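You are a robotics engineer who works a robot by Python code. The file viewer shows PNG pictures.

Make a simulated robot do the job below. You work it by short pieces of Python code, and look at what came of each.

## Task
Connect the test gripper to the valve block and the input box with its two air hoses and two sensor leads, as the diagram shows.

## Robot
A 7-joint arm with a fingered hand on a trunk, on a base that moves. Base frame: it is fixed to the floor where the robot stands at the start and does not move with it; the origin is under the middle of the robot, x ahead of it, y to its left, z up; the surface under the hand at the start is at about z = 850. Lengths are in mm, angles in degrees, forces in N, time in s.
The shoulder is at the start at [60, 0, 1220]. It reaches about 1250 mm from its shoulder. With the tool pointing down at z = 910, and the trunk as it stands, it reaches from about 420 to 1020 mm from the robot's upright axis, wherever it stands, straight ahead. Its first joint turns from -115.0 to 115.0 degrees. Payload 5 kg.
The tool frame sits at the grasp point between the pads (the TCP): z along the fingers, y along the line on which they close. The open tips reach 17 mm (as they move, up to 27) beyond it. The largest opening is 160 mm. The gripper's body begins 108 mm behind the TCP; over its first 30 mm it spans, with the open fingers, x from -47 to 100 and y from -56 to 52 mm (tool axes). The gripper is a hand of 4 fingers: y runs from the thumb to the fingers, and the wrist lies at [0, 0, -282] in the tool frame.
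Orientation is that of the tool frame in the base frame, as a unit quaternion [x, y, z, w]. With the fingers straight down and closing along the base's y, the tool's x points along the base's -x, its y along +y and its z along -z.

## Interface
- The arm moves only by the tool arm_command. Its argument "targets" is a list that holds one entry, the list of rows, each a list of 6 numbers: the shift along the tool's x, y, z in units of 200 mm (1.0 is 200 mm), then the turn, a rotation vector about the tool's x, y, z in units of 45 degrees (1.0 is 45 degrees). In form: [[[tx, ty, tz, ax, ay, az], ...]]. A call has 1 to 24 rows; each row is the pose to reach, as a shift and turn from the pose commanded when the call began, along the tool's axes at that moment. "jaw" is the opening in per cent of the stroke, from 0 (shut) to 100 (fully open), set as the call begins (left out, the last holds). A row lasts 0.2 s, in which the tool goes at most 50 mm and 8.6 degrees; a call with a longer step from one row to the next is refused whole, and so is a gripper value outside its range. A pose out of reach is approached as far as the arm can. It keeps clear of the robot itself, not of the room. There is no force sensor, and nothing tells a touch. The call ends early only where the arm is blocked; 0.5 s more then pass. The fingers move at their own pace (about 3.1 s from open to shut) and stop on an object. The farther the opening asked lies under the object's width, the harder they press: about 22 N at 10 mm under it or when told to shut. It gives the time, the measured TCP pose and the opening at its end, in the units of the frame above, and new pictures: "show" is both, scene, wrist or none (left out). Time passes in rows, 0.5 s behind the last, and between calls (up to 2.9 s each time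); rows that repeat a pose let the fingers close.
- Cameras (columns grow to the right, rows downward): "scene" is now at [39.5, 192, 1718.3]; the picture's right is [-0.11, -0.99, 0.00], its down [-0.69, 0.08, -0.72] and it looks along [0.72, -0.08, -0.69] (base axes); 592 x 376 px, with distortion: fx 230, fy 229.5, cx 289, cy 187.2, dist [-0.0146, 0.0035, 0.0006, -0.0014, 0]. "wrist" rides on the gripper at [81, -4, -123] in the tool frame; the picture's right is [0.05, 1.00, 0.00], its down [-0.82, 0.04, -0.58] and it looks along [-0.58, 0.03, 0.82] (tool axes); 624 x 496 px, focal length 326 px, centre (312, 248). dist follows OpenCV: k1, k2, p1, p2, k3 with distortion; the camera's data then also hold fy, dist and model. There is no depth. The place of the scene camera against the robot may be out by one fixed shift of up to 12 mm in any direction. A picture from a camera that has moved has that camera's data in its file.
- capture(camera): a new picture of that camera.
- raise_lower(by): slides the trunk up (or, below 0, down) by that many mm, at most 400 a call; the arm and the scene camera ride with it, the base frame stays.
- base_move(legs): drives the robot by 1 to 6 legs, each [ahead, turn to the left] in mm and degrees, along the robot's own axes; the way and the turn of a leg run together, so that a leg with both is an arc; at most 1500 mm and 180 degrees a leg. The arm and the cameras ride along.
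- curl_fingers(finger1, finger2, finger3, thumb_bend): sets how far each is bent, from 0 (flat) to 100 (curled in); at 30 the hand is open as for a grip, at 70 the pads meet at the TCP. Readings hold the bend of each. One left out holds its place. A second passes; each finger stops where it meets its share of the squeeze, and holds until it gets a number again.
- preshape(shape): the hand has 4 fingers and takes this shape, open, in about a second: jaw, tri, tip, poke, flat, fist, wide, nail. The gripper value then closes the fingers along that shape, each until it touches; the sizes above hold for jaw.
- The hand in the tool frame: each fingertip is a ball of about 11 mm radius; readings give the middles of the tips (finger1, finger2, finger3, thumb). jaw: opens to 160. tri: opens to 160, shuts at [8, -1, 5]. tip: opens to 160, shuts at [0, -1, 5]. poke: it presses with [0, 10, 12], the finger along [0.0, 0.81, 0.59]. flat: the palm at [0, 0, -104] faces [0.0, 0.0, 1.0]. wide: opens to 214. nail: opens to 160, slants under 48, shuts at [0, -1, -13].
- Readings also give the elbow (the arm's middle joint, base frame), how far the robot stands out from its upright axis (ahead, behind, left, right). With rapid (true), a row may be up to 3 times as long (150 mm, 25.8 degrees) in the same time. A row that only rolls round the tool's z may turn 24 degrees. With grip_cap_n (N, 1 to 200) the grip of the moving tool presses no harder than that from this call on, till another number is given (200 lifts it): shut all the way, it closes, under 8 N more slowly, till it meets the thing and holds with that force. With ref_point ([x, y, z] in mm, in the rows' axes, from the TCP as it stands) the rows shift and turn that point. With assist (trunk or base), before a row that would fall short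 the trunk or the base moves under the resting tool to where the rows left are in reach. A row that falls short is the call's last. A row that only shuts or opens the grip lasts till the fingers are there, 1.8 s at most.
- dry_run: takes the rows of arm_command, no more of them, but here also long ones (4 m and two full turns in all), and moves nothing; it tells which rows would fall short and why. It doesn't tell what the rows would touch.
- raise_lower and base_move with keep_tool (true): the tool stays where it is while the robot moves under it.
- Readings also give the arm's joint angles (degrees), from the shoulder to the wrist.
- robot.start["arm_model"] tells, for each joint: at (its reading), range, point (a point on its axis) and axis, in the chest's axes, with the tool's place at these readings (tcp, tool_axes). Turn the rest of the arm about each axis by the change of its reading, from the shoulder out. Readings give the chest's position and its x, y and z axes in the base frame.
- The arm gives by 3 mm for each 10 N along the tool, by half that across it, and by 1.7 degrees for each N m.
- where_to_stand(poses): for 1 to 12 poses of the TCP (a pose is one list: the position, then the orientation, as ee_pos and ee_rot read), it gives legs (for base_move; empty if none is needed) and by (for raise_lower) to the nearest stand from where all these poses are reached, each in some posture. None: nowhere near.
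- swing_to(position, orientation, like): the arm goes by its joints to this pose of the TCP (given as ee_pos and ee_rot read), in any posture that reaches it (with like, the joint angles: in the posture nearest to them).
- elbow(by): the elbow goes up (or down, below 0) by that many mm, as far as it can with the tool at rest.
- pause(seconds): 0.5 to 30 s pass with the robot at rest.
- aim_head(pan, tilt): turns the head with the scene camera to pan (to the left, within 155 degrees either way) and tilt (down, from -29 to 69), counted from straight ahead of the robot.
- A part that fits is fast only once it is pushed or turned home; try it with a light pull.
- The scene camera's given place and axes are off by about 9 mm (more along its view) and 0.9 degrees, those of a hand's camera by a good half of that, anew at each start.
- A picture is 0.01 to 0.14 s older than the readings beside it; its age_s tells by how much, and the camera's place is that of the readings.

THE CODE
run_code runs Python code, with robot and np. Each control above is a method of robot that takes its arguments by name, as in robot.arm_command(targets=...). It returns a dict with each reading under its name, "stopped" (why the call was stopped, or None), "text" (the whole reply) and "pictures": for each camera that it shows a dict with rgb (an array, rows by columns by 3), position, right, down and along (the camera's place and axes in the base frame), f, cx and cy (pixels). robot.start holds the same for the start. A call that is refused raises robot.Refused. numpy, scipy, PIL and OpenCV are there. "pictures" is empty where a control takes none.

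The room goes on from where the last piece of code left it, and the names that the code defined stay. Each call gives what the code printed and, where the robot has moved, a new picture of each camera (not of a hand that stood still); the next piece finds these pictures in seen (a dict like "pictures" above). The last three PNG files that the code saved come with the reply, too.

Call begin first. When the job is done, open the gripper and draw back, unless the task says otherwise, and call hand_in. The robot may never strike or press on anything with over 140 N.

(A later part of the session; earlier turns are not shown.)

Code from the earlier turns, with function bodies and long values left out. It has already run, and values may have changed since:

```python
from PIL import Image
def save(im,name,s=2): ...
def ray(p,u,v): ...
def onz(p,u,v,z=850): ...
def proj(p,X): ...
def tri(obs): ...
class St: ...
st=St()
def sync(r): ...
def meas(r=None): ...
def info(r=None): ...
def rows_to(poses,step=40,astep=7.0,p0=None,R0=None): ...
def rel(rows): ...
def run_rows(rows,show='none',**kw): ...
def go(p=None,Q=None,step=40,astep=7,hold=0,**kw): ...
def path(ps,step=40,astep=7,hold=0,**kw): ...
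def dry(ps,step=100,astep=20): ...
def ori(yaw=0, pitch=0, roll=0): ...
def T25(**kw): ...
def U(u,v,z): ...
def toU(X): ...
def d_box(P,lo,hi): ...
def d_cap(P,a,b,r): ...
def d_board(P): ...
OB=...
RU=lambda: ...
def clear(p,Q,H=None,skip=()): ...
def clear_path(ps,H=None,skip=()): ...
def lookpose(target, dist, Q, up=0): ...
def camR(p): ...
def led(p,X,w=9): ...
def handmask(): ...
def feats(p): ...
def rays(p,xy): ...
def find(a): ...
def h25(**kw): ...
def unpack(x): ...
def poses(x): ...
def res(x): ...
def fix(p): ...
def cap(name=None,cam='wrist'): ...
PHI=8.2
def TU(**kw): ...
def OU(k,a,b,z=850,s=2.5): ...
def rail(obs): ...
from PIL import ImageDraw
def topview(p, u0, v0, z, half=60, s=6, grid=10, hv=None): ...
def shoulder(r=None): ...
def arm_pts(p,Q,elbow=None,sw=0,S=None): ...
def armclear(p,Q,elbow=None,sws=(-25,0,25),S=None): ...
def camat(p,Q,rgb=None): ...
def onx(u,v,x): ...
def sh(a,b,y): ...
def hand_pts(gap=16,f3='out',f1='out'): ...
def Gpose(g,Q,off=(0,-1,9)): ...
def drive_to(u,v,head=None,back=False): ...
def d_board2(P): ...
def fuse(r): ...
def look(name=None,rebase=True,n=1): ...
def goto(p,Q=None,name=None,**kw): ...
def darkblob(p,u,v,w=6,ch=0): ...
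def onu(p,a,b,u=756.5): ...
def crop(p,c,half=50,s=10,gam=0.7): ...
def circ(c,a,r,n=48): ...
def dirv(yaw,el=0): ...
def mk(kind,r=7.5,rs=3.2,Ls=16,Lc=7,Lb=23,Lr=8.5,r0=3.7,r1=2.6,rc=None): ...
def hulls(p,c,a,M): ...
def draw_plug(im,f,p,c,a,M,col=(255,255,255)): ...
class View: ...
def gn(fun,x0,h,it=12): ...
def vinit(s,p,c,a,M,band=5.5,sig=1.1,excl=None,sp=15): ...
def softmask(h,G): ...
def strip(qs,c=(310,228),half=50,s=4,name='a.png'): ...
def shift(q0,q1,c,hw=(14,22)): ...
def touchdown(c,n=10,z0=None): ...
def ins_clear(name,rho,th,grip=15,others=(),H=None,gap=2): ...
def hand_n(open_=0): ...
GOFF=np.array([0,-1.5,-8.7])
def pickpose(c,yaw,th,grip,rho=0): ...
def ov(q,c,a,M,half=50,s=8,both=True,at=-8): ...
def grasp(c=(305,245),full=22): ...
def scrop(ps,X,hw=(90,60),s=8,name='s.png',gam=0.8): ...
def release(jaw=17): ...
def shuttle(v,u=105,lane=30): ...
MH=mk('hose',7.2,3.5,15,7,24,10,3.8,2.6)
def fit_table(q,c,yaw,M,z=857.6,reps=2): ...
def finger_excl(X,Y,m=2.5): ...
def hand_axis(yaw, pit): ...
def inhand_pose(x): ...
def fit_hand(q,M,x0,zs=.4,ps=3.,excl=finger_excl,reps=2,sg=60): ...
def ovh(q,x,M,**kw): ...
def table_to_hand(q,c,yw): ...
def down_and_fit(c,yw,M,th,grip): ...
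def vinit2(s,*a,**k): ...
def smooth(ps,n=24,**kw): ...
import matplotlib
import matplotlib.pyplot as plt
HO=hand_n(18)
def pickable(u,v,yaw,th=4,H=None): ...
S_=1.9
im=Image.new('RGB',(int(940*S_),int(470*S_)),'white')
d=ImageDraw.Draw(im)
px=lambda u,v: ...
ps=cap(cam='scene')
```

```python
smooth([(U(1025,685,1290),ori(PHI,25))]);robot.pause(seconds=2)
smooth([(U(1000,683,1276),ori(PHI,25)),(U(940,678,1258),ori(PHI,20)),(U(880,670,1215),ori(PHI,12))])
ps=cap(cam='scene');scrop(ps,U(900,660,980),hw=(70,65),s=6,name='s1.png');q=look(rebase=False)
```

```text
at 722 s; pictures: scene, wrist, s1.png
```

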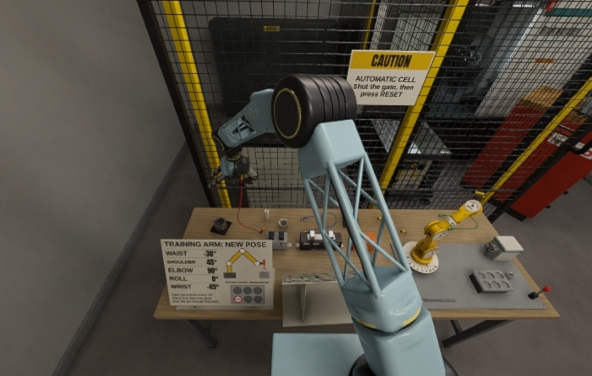

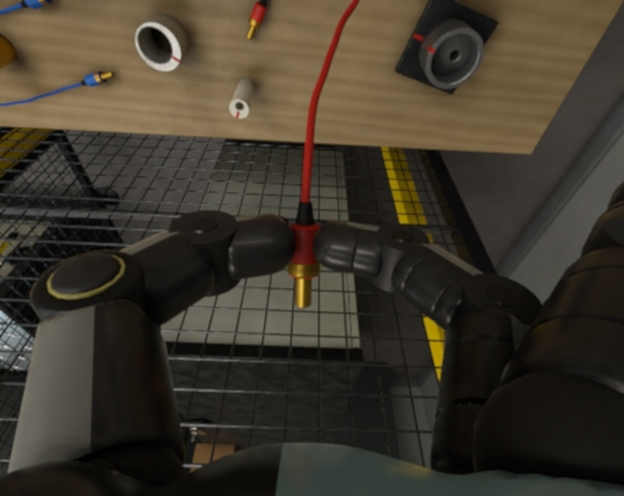

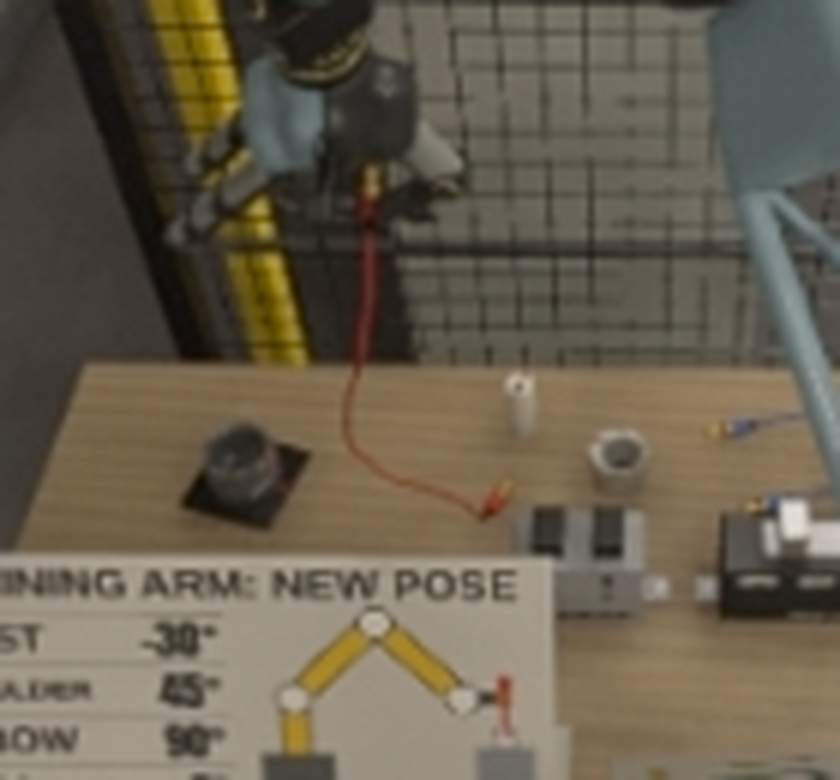

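```python
ims=[]
def sview(X,hw=(70,55),s=6,gam=.8):
    ps=cap(cam='scene');u,v=proj(ps,X)[0].astype(int);u=np.clip(u,hw[0],592-hw[0]);v=np.clip(v,hw[1],376-hw[1]);im=ps['rgb'][v-hw[1]:v+hw[1],u-hw[0]:u+hw[0]]
    return np.array(Image.fromarray((255*(im/255.)**gam).astype(np.uint8)).resize((2*hw[0]*s,2*hw[1]*s),Image.LANCZOS))
smooth([(U(830,665,1120),ori(PHI,5))]);ims.append(sview(U(850,640,920)));q1=look(rebase=False)
smooth([(U(780,640,1040),ori(PHI,0))]);ims.append(sview(U(850,640,920)));q2=look(rebase=False)
save(np.hstack(ims),'s.png',1);save(np.hstack([q1['rgb'],q2['rgb']]),'a.png',1.3)
```

```text
at 733 s; pictures: scene, wrist, s.png, a.png
```

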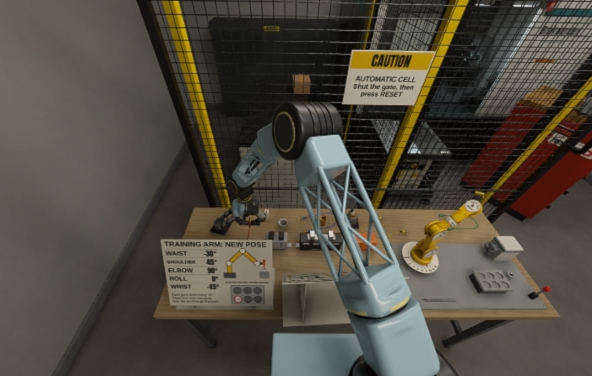

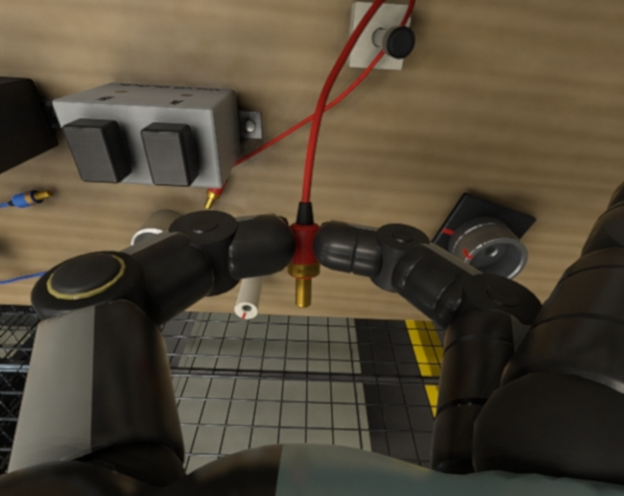

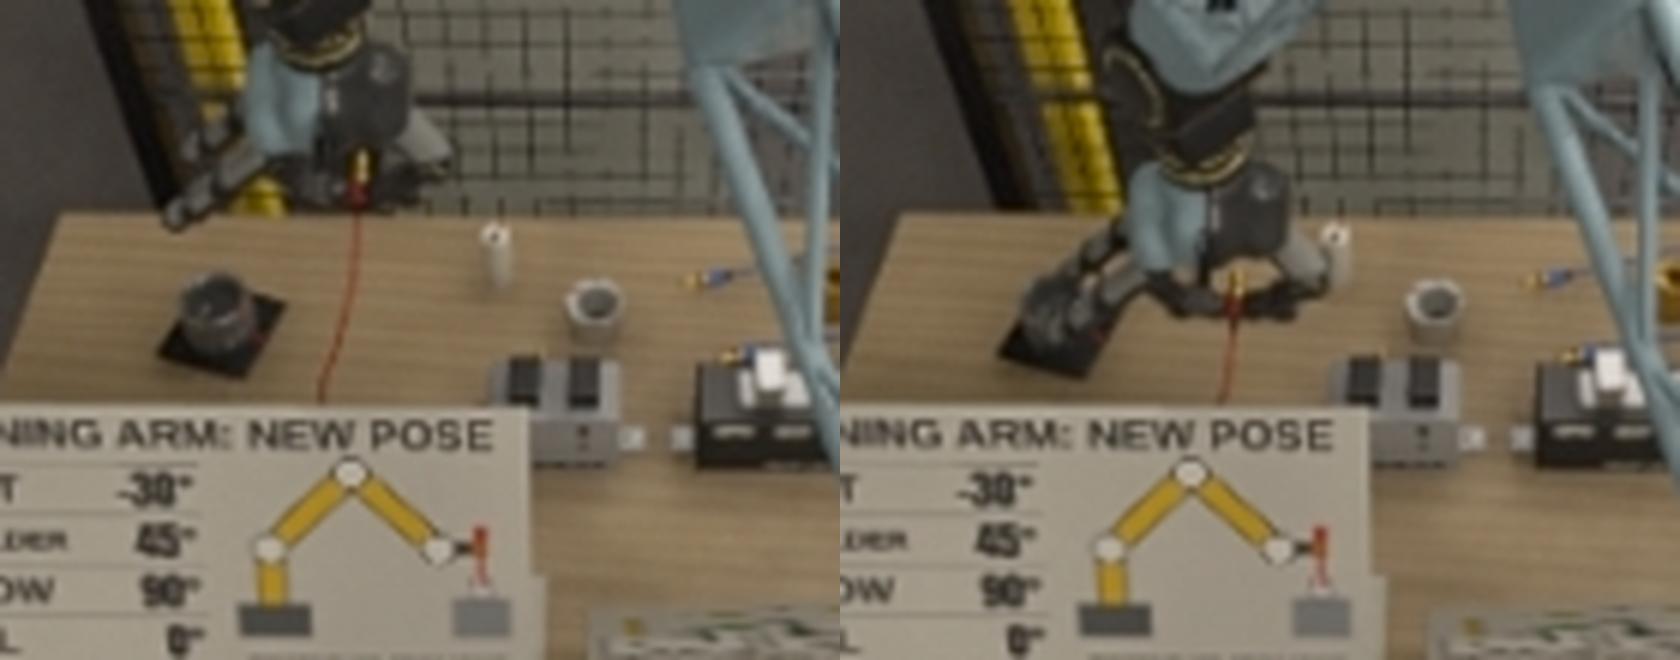

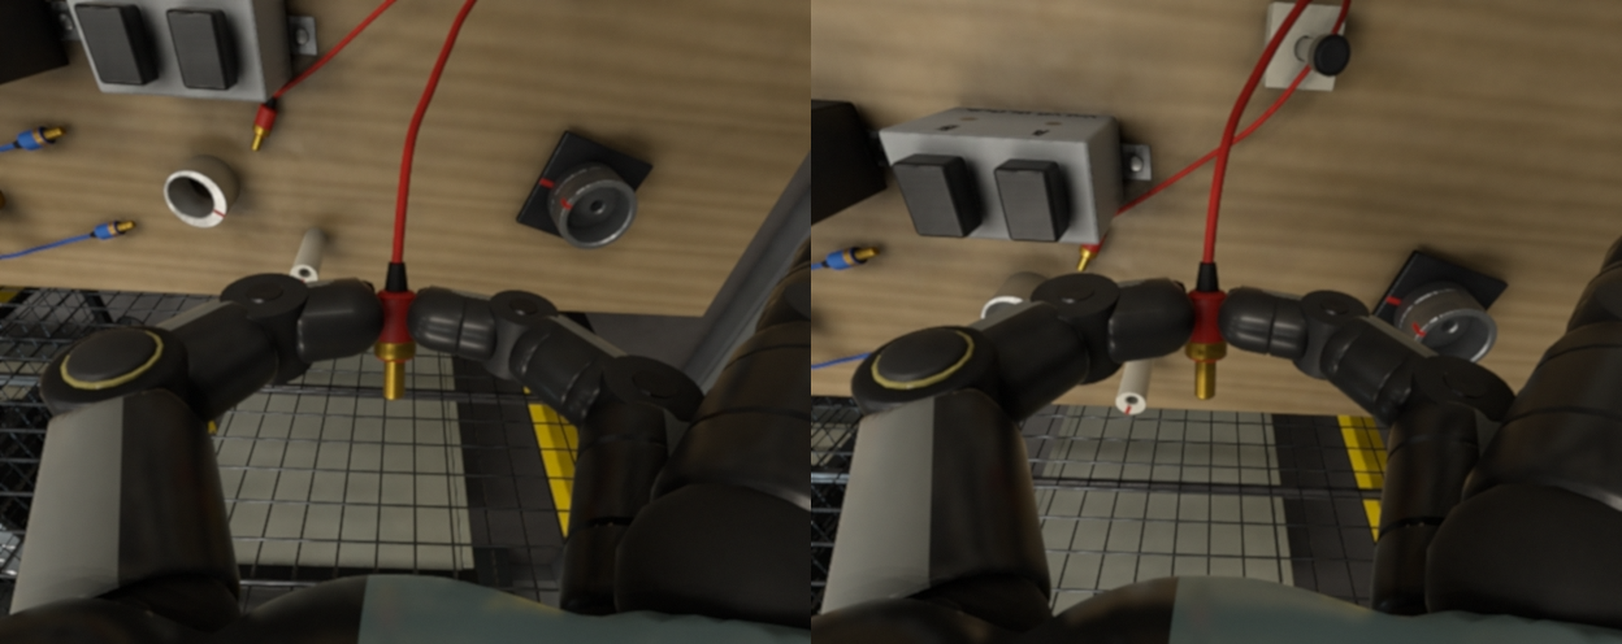

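```python
smooth([(U(800,660,1075),ori(PHI,0))]);q1=look(rebase=False)
smooth([(U(835,672,1125),ori(PHI,0))]);q2=look(rebase=False)
save(np.hstack([q1['rgb'],q2['rgb']]),'a.png',1.3)
```

```text
at 744 s; pictures: scene, wrist, a.png
```

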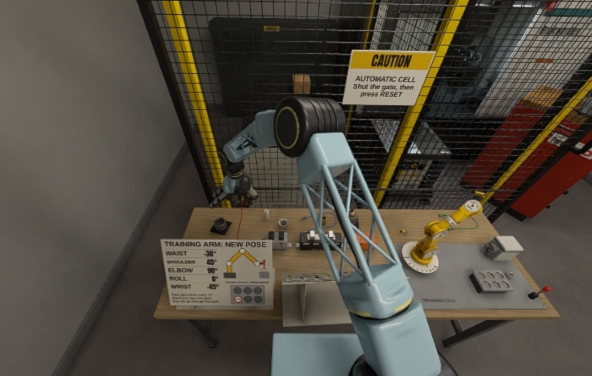

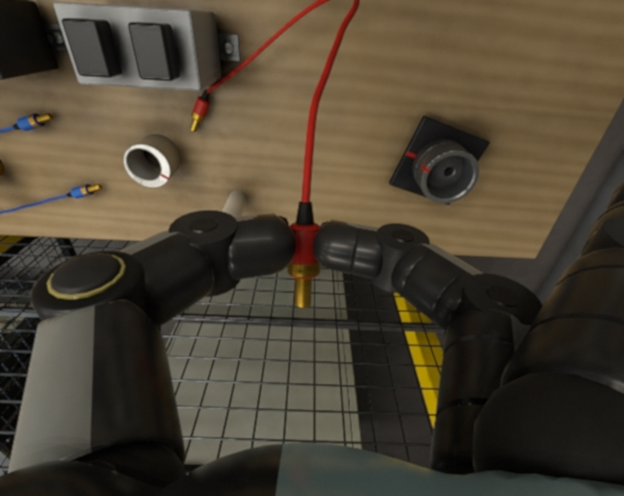

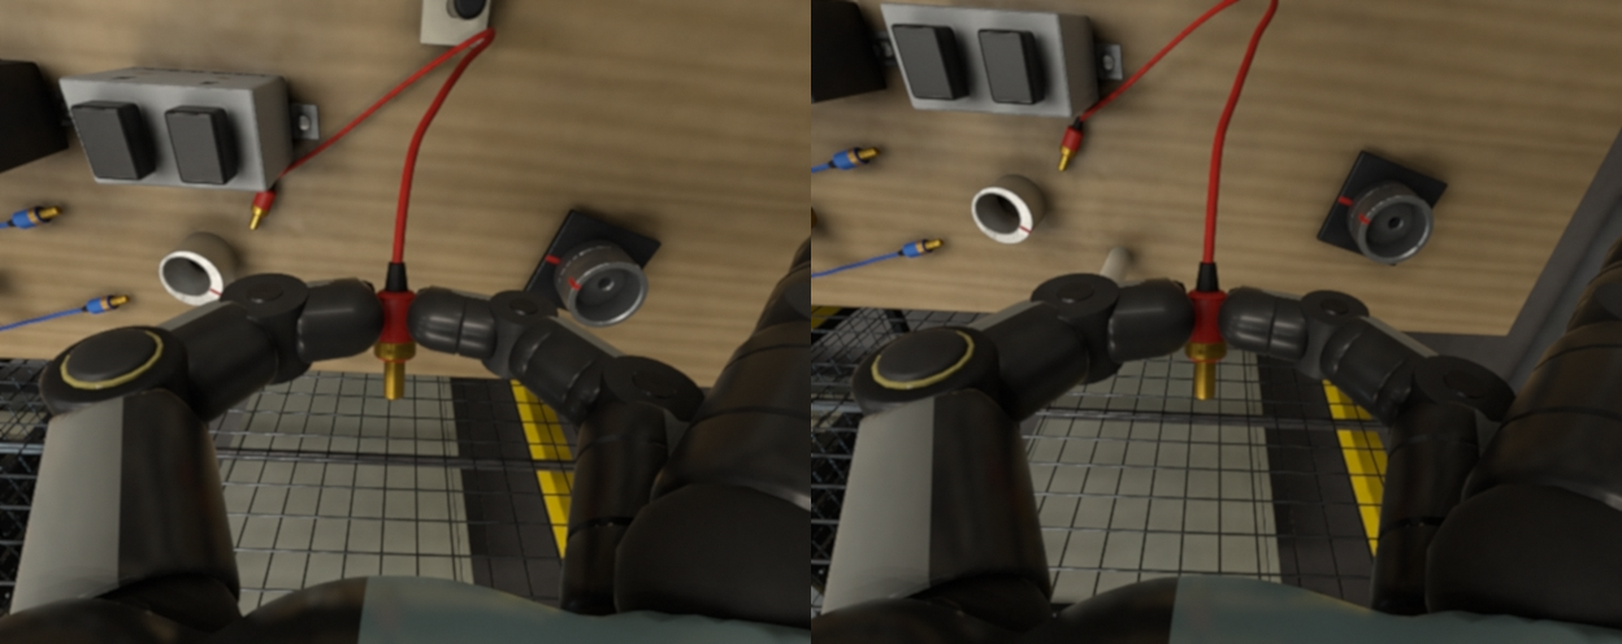

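```python
smooth([(U(875,640,1230),ori(PHI,15))]);smooth([(U(885,620,1420),ori(PHI,30))]);robot.pause(seconds=2)
smooth([(U(745,330,1430),ori(PHI,30))]);robot.pause(seconds=6);info()
r=robot.aim_head(pan=-15,tilt=48)
save(sview(U(700,330,1100),(100,100),4),'s.png',1);q=look();XH=fit_hand(q,MH,[16.5,-2.5,-8.4,0,-15],ps=10);print(XH)
save(ovh(q,XH,MH,half=55,s=6),'a.png',1)
```

```text
t 762.1 pos [691.7, 433.4, 1429.0] rot [-0.068, 0.964, 0.019, 0.255] w 132.4 stopped None 
  J [-1.4, 1.4, 7.7, 126.2, -11.5, 23.5, -71.6] elbow [180.7, 298.8, 1922.3] base [66.9, 272.0, 7.8] chest z 1422.6
[ 16.55  -2.19  -7.42   1.73 -20.95]
at 772 s; pictures: scene, wrist, s.png, a.png
```

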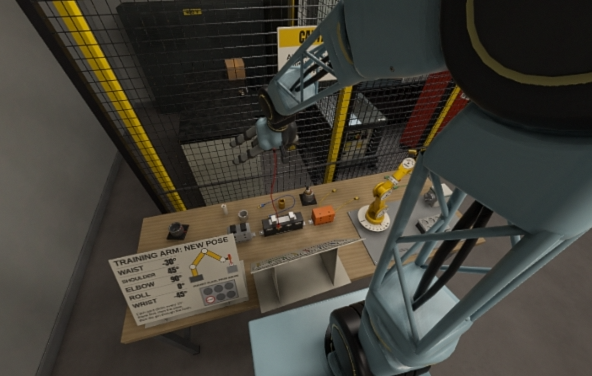

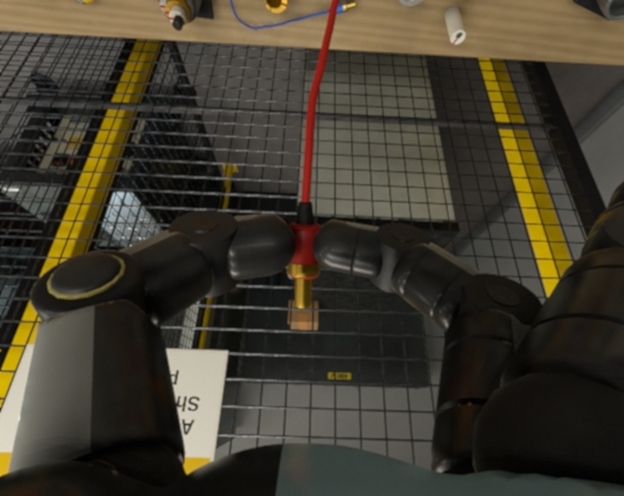

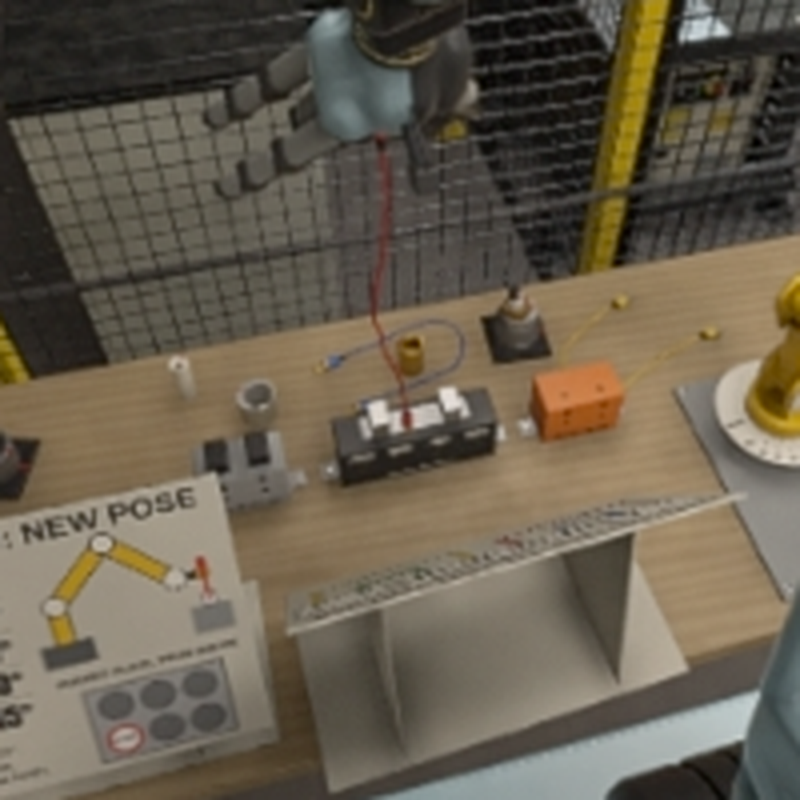

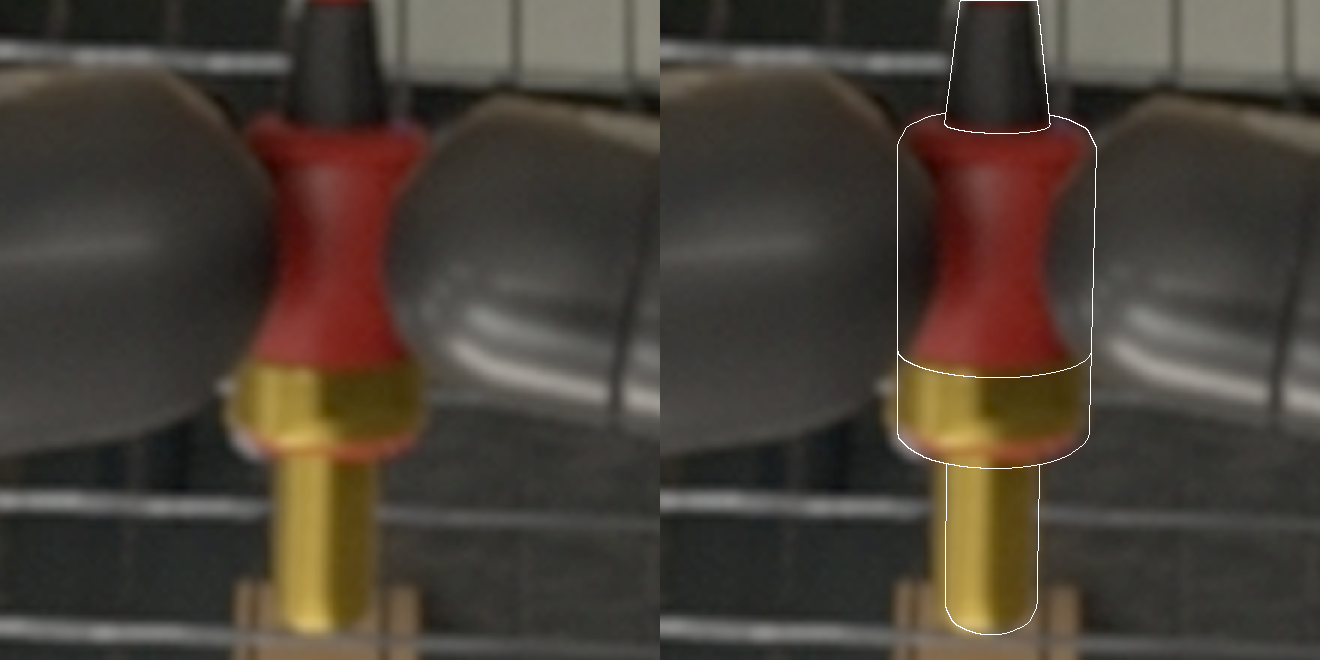

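```python
smooth([(U(738,310,1300),ori(PHI,20))]);robot.pause(seconds=2);ims=[sview(U(690,350,950),(70,60),6)]
smooth([(U(725,312,1272),ori(PHI,18)),(U(685,325,1240),ori(PHI,12)),(U(675,350,1170),ori(PHI,5))]);ims.append(sview(U(690,350,950),(70,60),6))
save(np.hstack(ims),'s.png',1);q=look(rebase=False)
```

```text
at 786 s; pictures: scene, wrist, s.png
```

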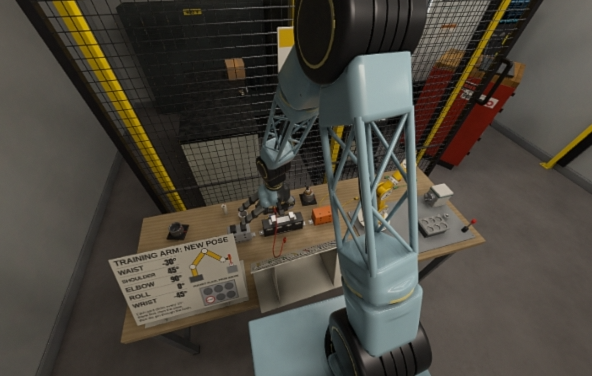

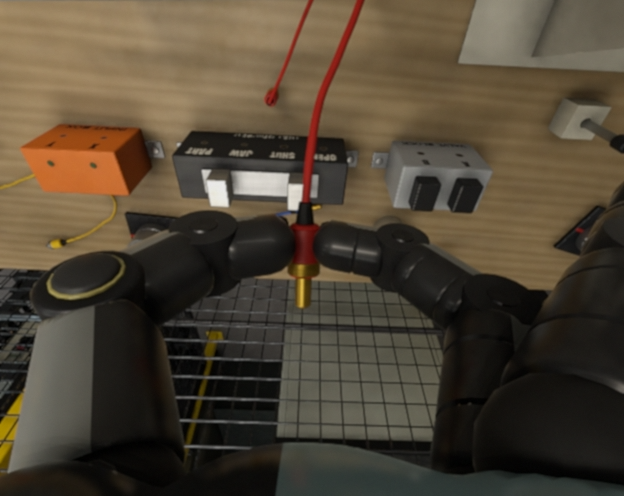

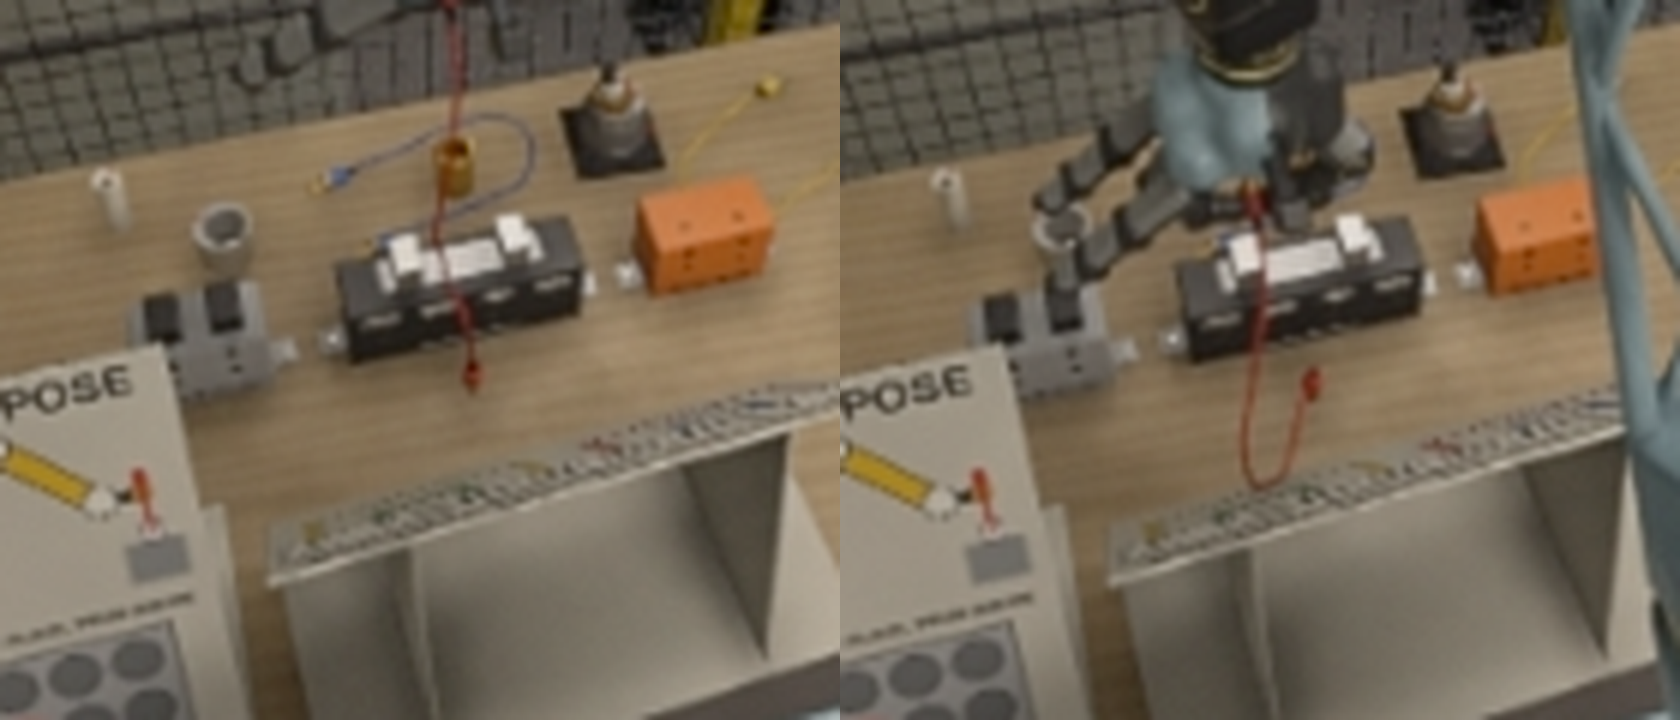

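```python
smooth([(U(705,440,1080),ori(PHI,3))]);ims=[sview(U(690,380,920),(70,60),6)];q1=look(rebase=False)
smooth([(U(712,495,985),ori(PHI,3))]);ims.append(sview(U(690,380,920),(70,60),6));q2=look(rebase=False)
save(np.hstack(ims),'s.png',1);save(np.hstack([q1['rgb'],q2['rgb']]),'a.png',1.3);print(armclear(*meas(),np.array(st.r['elbow'])))
```

```text
[(70, 'board2')]
at 797 s; pictures: scene, wrist, s.png, a.png
```

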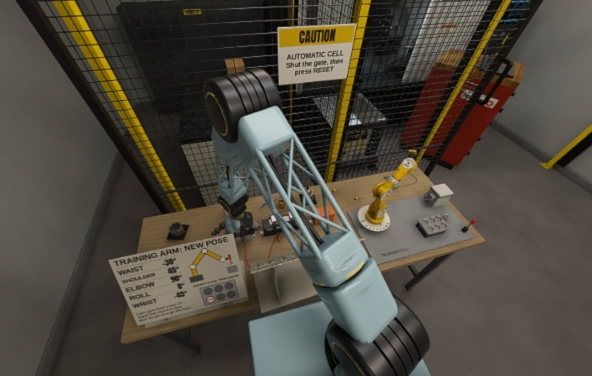

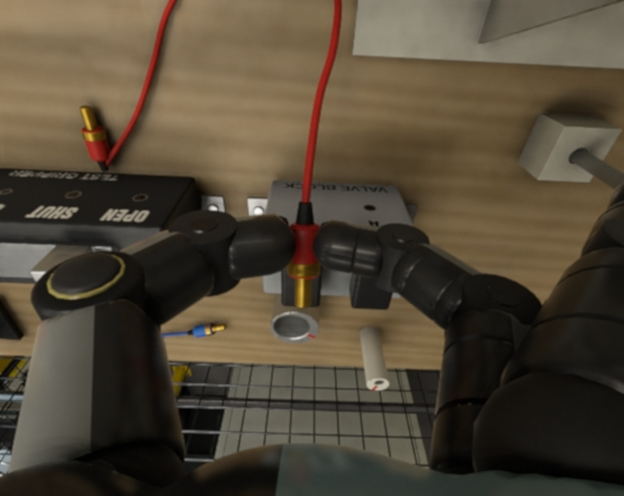

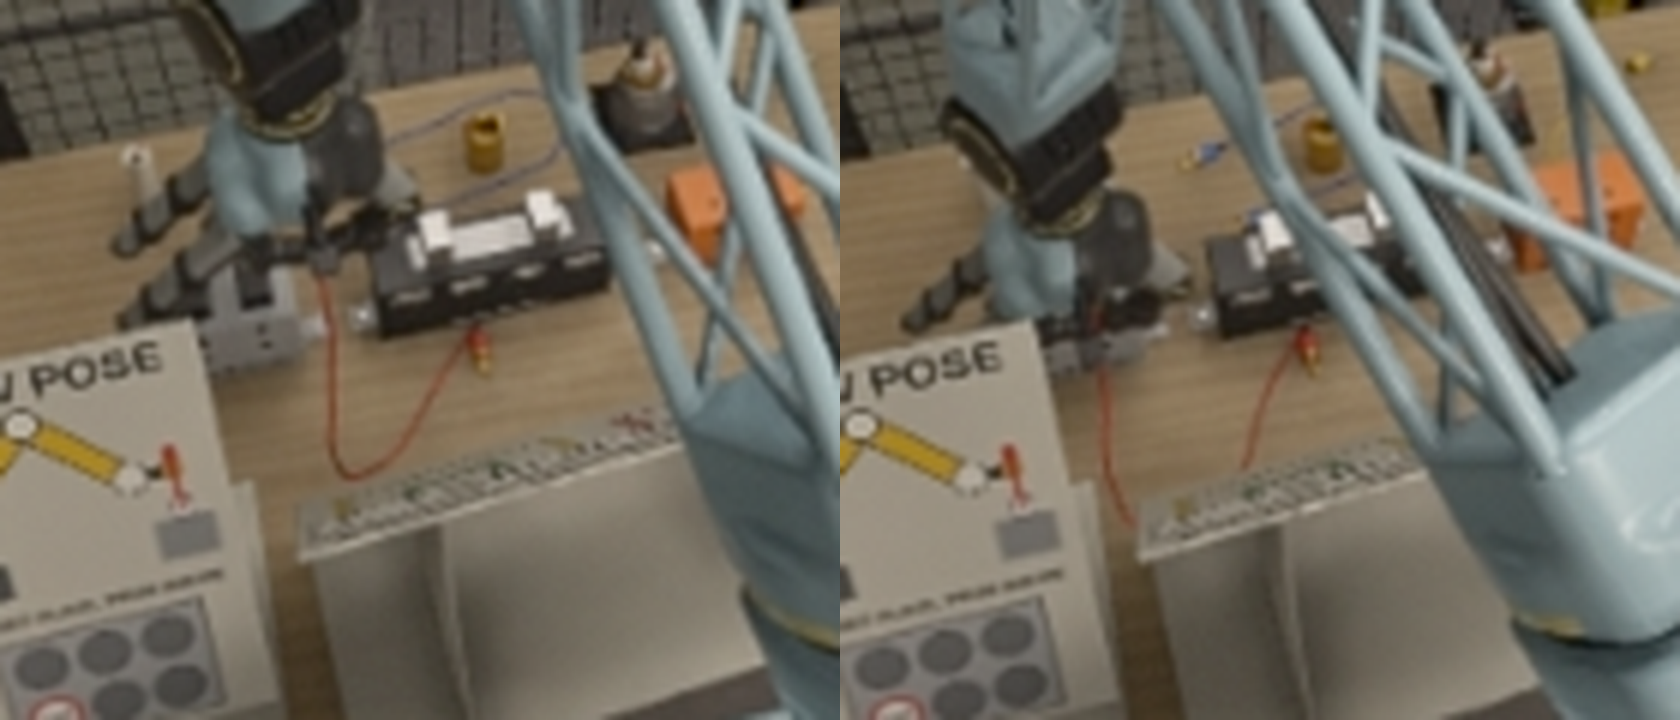

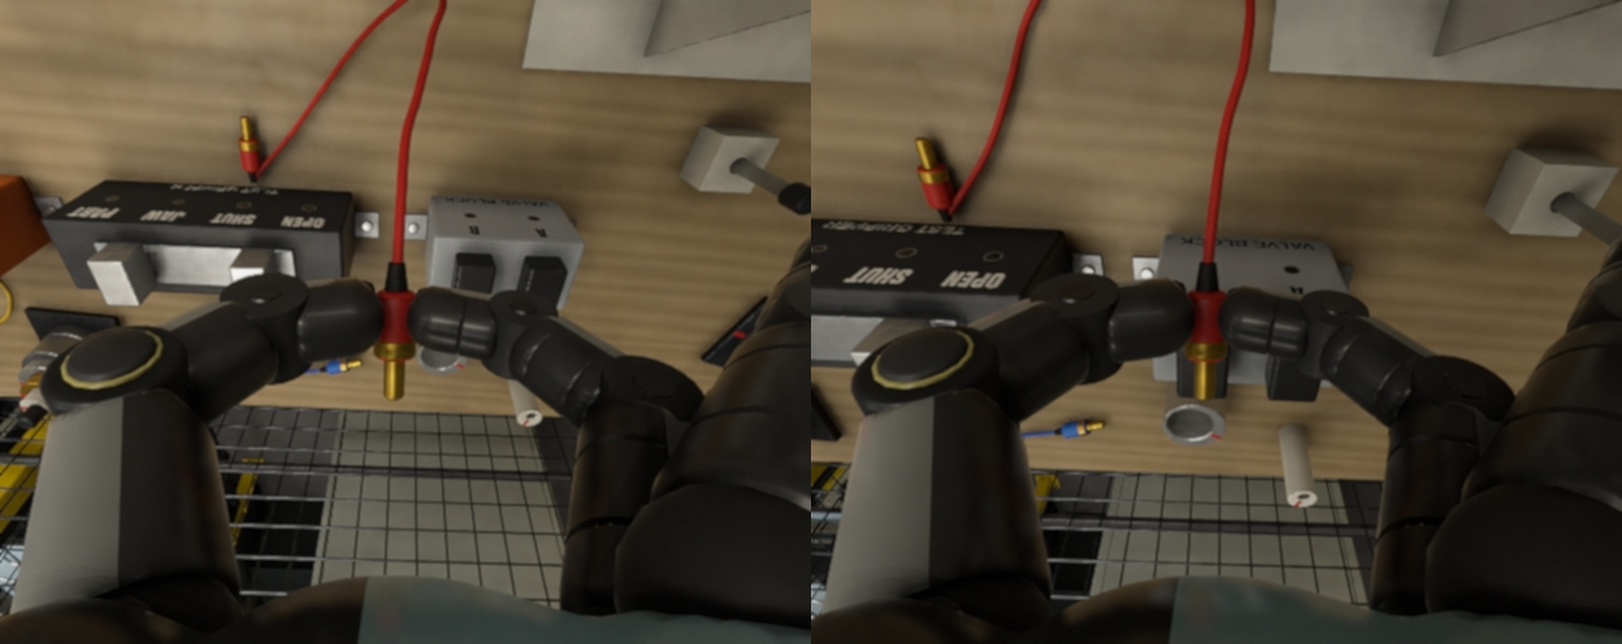

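```python
Q0=ori(PHI,3);pd_=U(700,478,857.6)-Q0.apply(GOFF)
print(clear(pd_,Q0,HO,skip=['table']),armclear(pd_,Q0))
smooth([(pd_+[0,0,50],Q0)],n=14);q=look();print(armclear(*meas(),np.array(st.r['elbow'])))
go(pd_+[0,0,12],Q0,step=6);q1=look();print(armclear(*meas(),np.array(st.r['elbow'])))
go(pd_+[0,0,1.0],Q0,step=2,hold=3);q2=look(rebase=False);print(toU(q2['ee'][0]))
release();q3=look(rebase=False)
strip([q,q1,q2,q3],c=(305,245),half=70,s=3)
```

```text
(3.9, 'board2') [(-4, 'board2'), (12, 'board2'), (24, 'board2')]
[(18, 'board2')]
[(13, 'board2')]
[701.46 480.04 853.26]
at 808 s; pictures: scene, wrist, a.png
```

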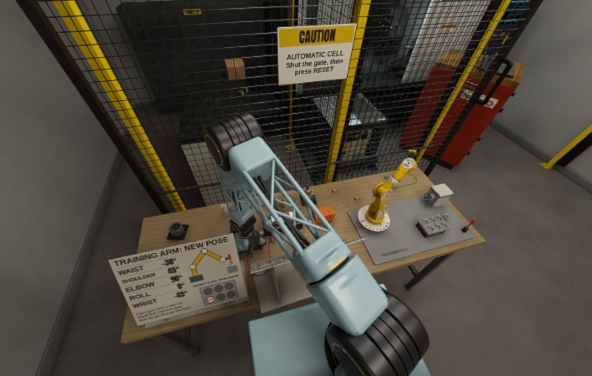

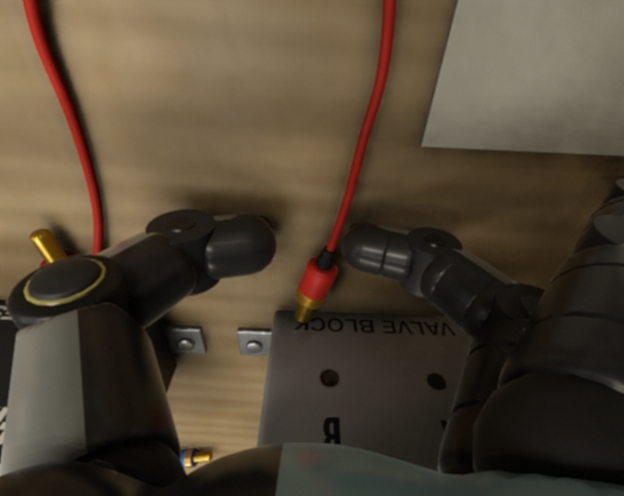

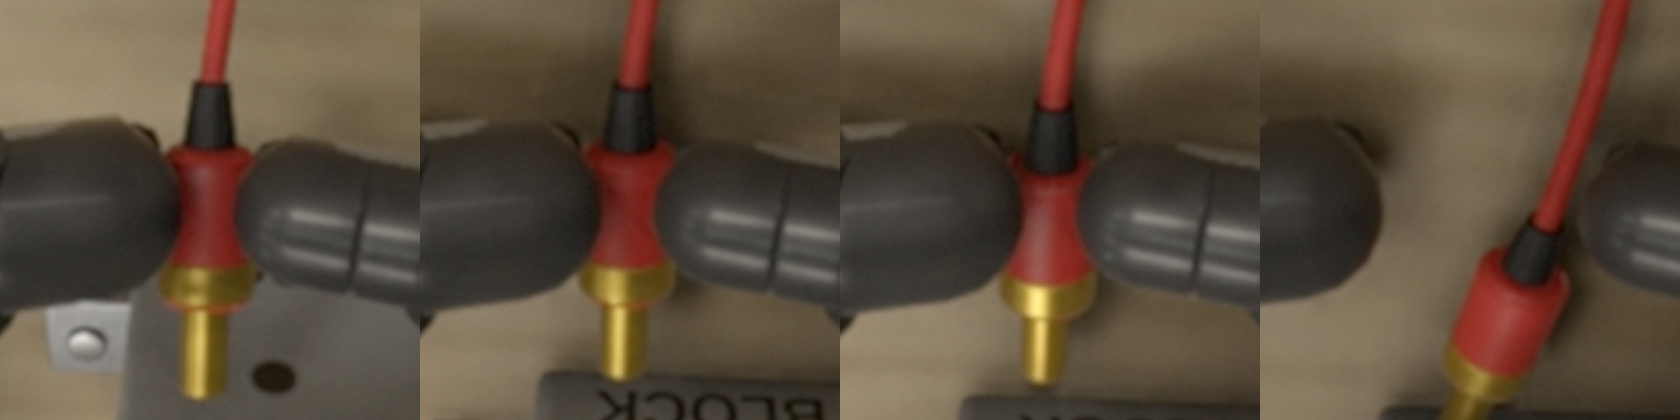

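```python
def overview(u,v,z=1080,name='OV',yaw=-180,th=0,half=130,hv=260,s=3.2,cu=680):
    robot.preshape(shape='wide')
    if abs(((st.R.inv()*ori(PHI+yaw,th)).magnitude()))>2.0: go(U(u,v,z),ori(PHI-90))
    go(U(u,v,z),ori(PHI+yaw,th));q=look(name);save(topview(q,cu,v,854,half,s,grid=50,hv=hv),'ov.png',1);return q
go(st.p+U(2,-3,40),step=8);go(U(760,420,1100))
q=overview(740,380,1050,th=10)
```

```text
at 819 s; pictures: scene, wrist, ov.png
```

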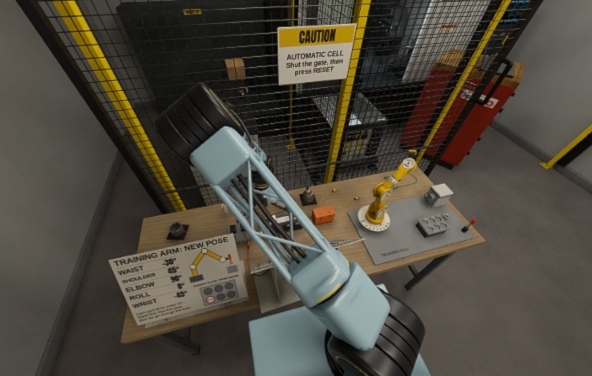

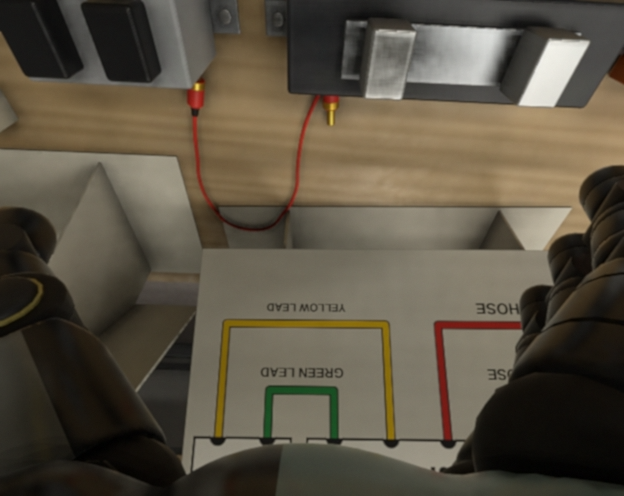

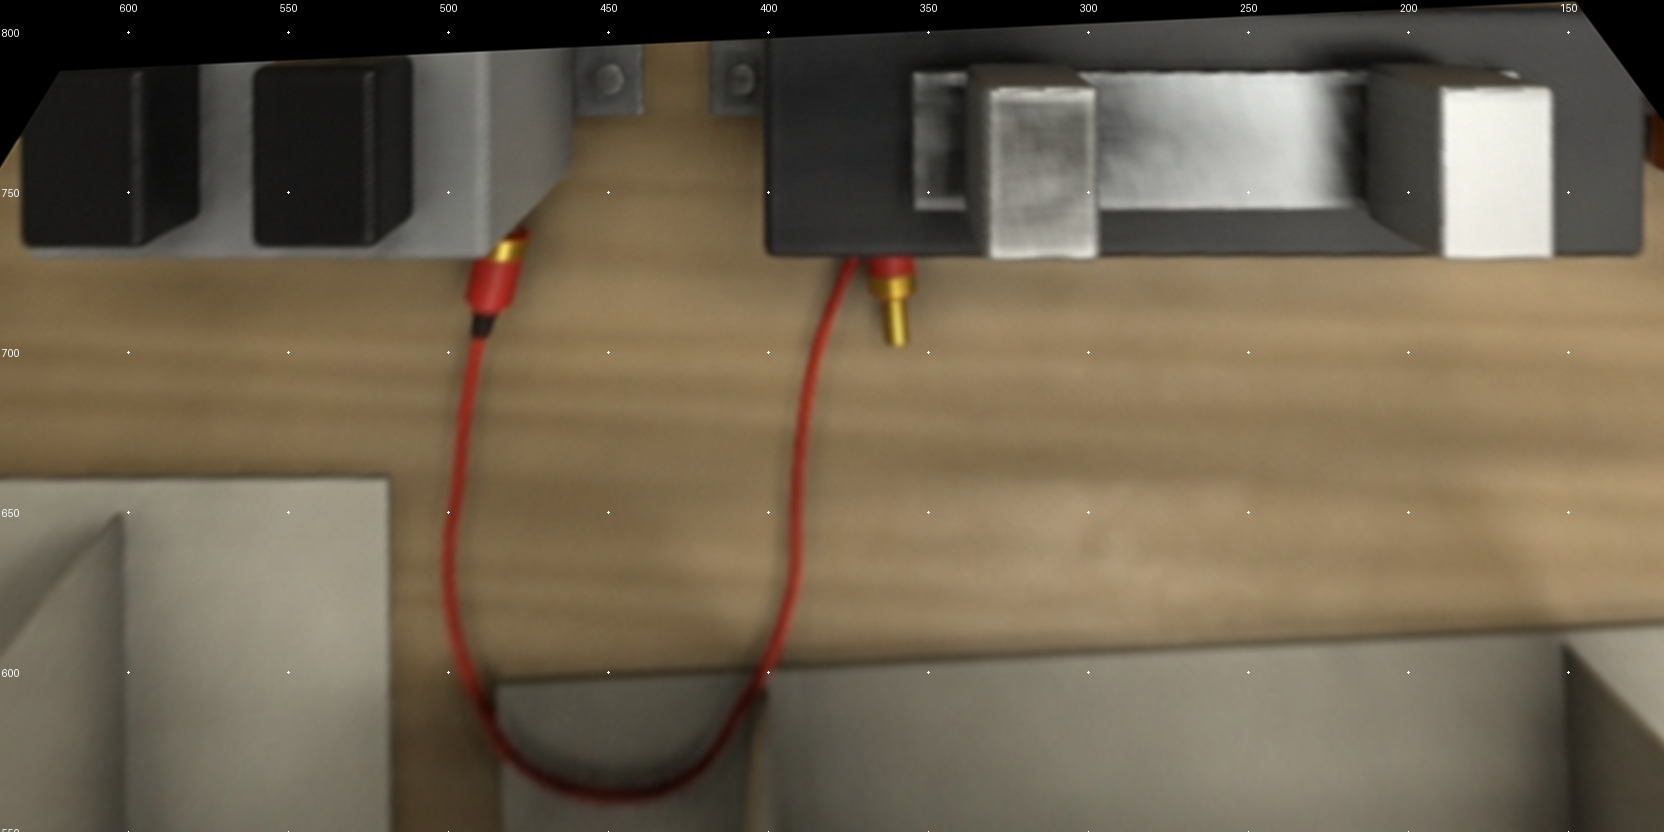

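```python
r=robot.preshape(shape='nail');r=go(jaw=22,hold=12,grip_cap_n=8)
H36=hand_n(26)
for u_,v_,yw in[(722,487,10),(722,487,8),(722,510,6),(722,525,3),(722,527,-3),(726,525,0)]:
    Q=ori(PHI+yw,3);p=U(u_,v_,858.5)-Q.apply(GOFF);print(u_,v_,yw,clear(p,Q,H36,skip=['table']),clear(p,Q,H36,skip=['table','valve']),armclear(p,Q))
Q=ori(PHI+10,3);p=U(721,487,858.5)-Q.apply(GOFF)
go(U(760,430,1080),ori(PHI-90));go(U(745,470,1050),Q);go(p+U(-3,0,110),Q)
q=goto(p+[0,0,25],Q,'F0');c,yw=fit_table(q,U(741,481,857.6),-15,MH);print(toU(c),yw)
save(ov(q,c,dirv(yw),MH,60,6),'a.png',1)
```

```text
722 487 10 (4.7, 'board2') (4.7, 'board2') [(8, 'board2'), (26, 'board2'), (36, 'board2')]
722 487 8 (4.7, 'valve') (8.4, 'board2') [(8, 'board2'), (26, 'board2'), (35, 'board2')]
722 510 6 (3.3, 'valve') (12.3, 'board2') [(4, 'board2'), (18, 'board2'), (25, 'board2')]
722 525 3 (4.3, 'knob') (4.3, 'knob') [(3, 'board2'), (16, 'board2'), (21, 'board2')]
722 527 -3 (-1.4, 'knob') (-1.4, 'knob') [(3, 'board2'), (16, 'board2'), (21, 'board2')]
726 525 0 (2.0, 'knob') (2.0, 'knob') [(6, 'board2'), (20, 'board2'), (25, 'board2')]
[739.5  480.99 857.6 ] -13.863696452136015
at 836 s; pictures: scene, wrist, a.png
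```

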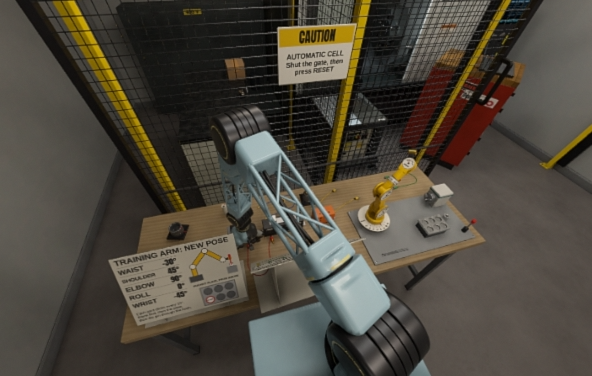

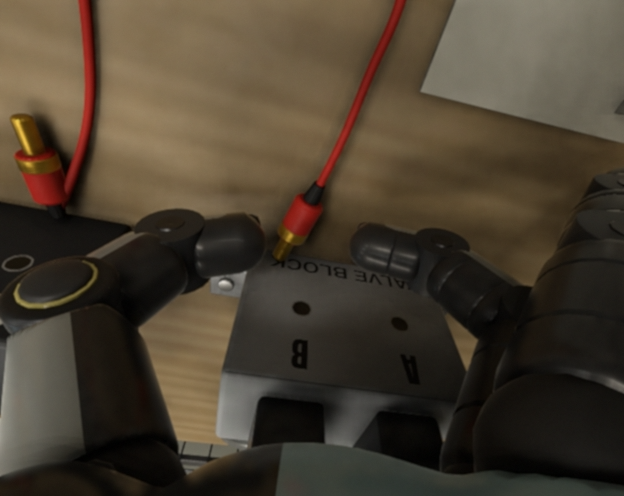

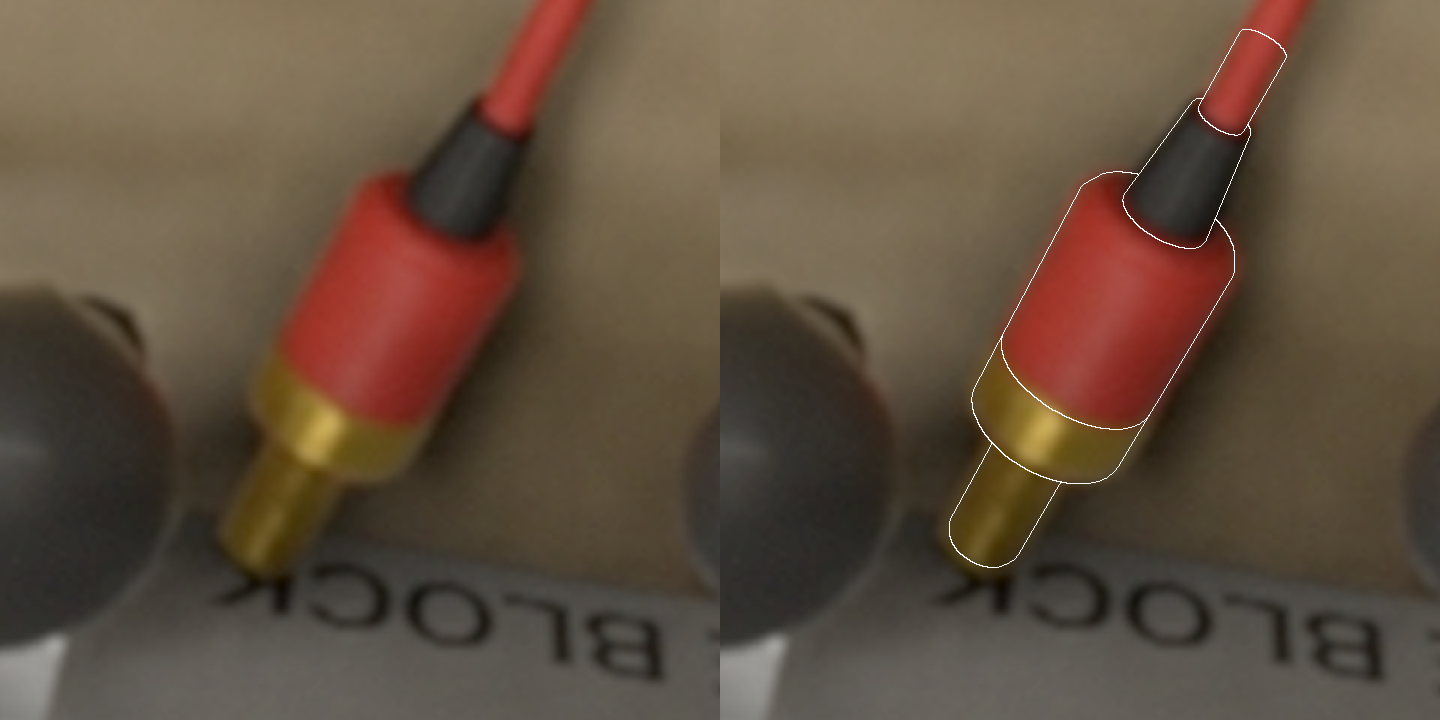

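```python
def gpose(u_,v_,z_,yw,th,rho=0):
    Q=ori(PHI+yw,th,rho);return U(u_,v_,z_)-Q.apply(GOFF),Q
go(*gpose(722,486,868,10,3),step=6);look();go(*gpose(722,486,859.5,10,3),step=4)
qs=[]
for u_,v_,y_ in[(722,496,9),(723,503,7),(724,510,5),(724,517,3)]:
    go(*gpose(u_,v_,859.5,y_,3),step=2.5);q=look(rebase=False);qs.append(q);print(toU(q['ee'][0]),q['tips'][[2,3]].ravel())
strip(qs,c=(305,250),half=70,s=3)
```

```text
[720.63 499.   852.59] [-30.2 125.  -15.9   0.2 -31.8 -12.4]
[721.9  506.44 850.58] [-30.2 125.  -15.9   0.2 -31.8 -12.4]
[722.95 513.19 850.7 ] [-30.2 125.  -15.9   0.5 -29.9 -13.8]
[722.86 520.25 850.17] [-30.2 125.  -15.9   0.5 -29.9 -13.8]
at 844 s; pictures: scene, wrist, a.png
```

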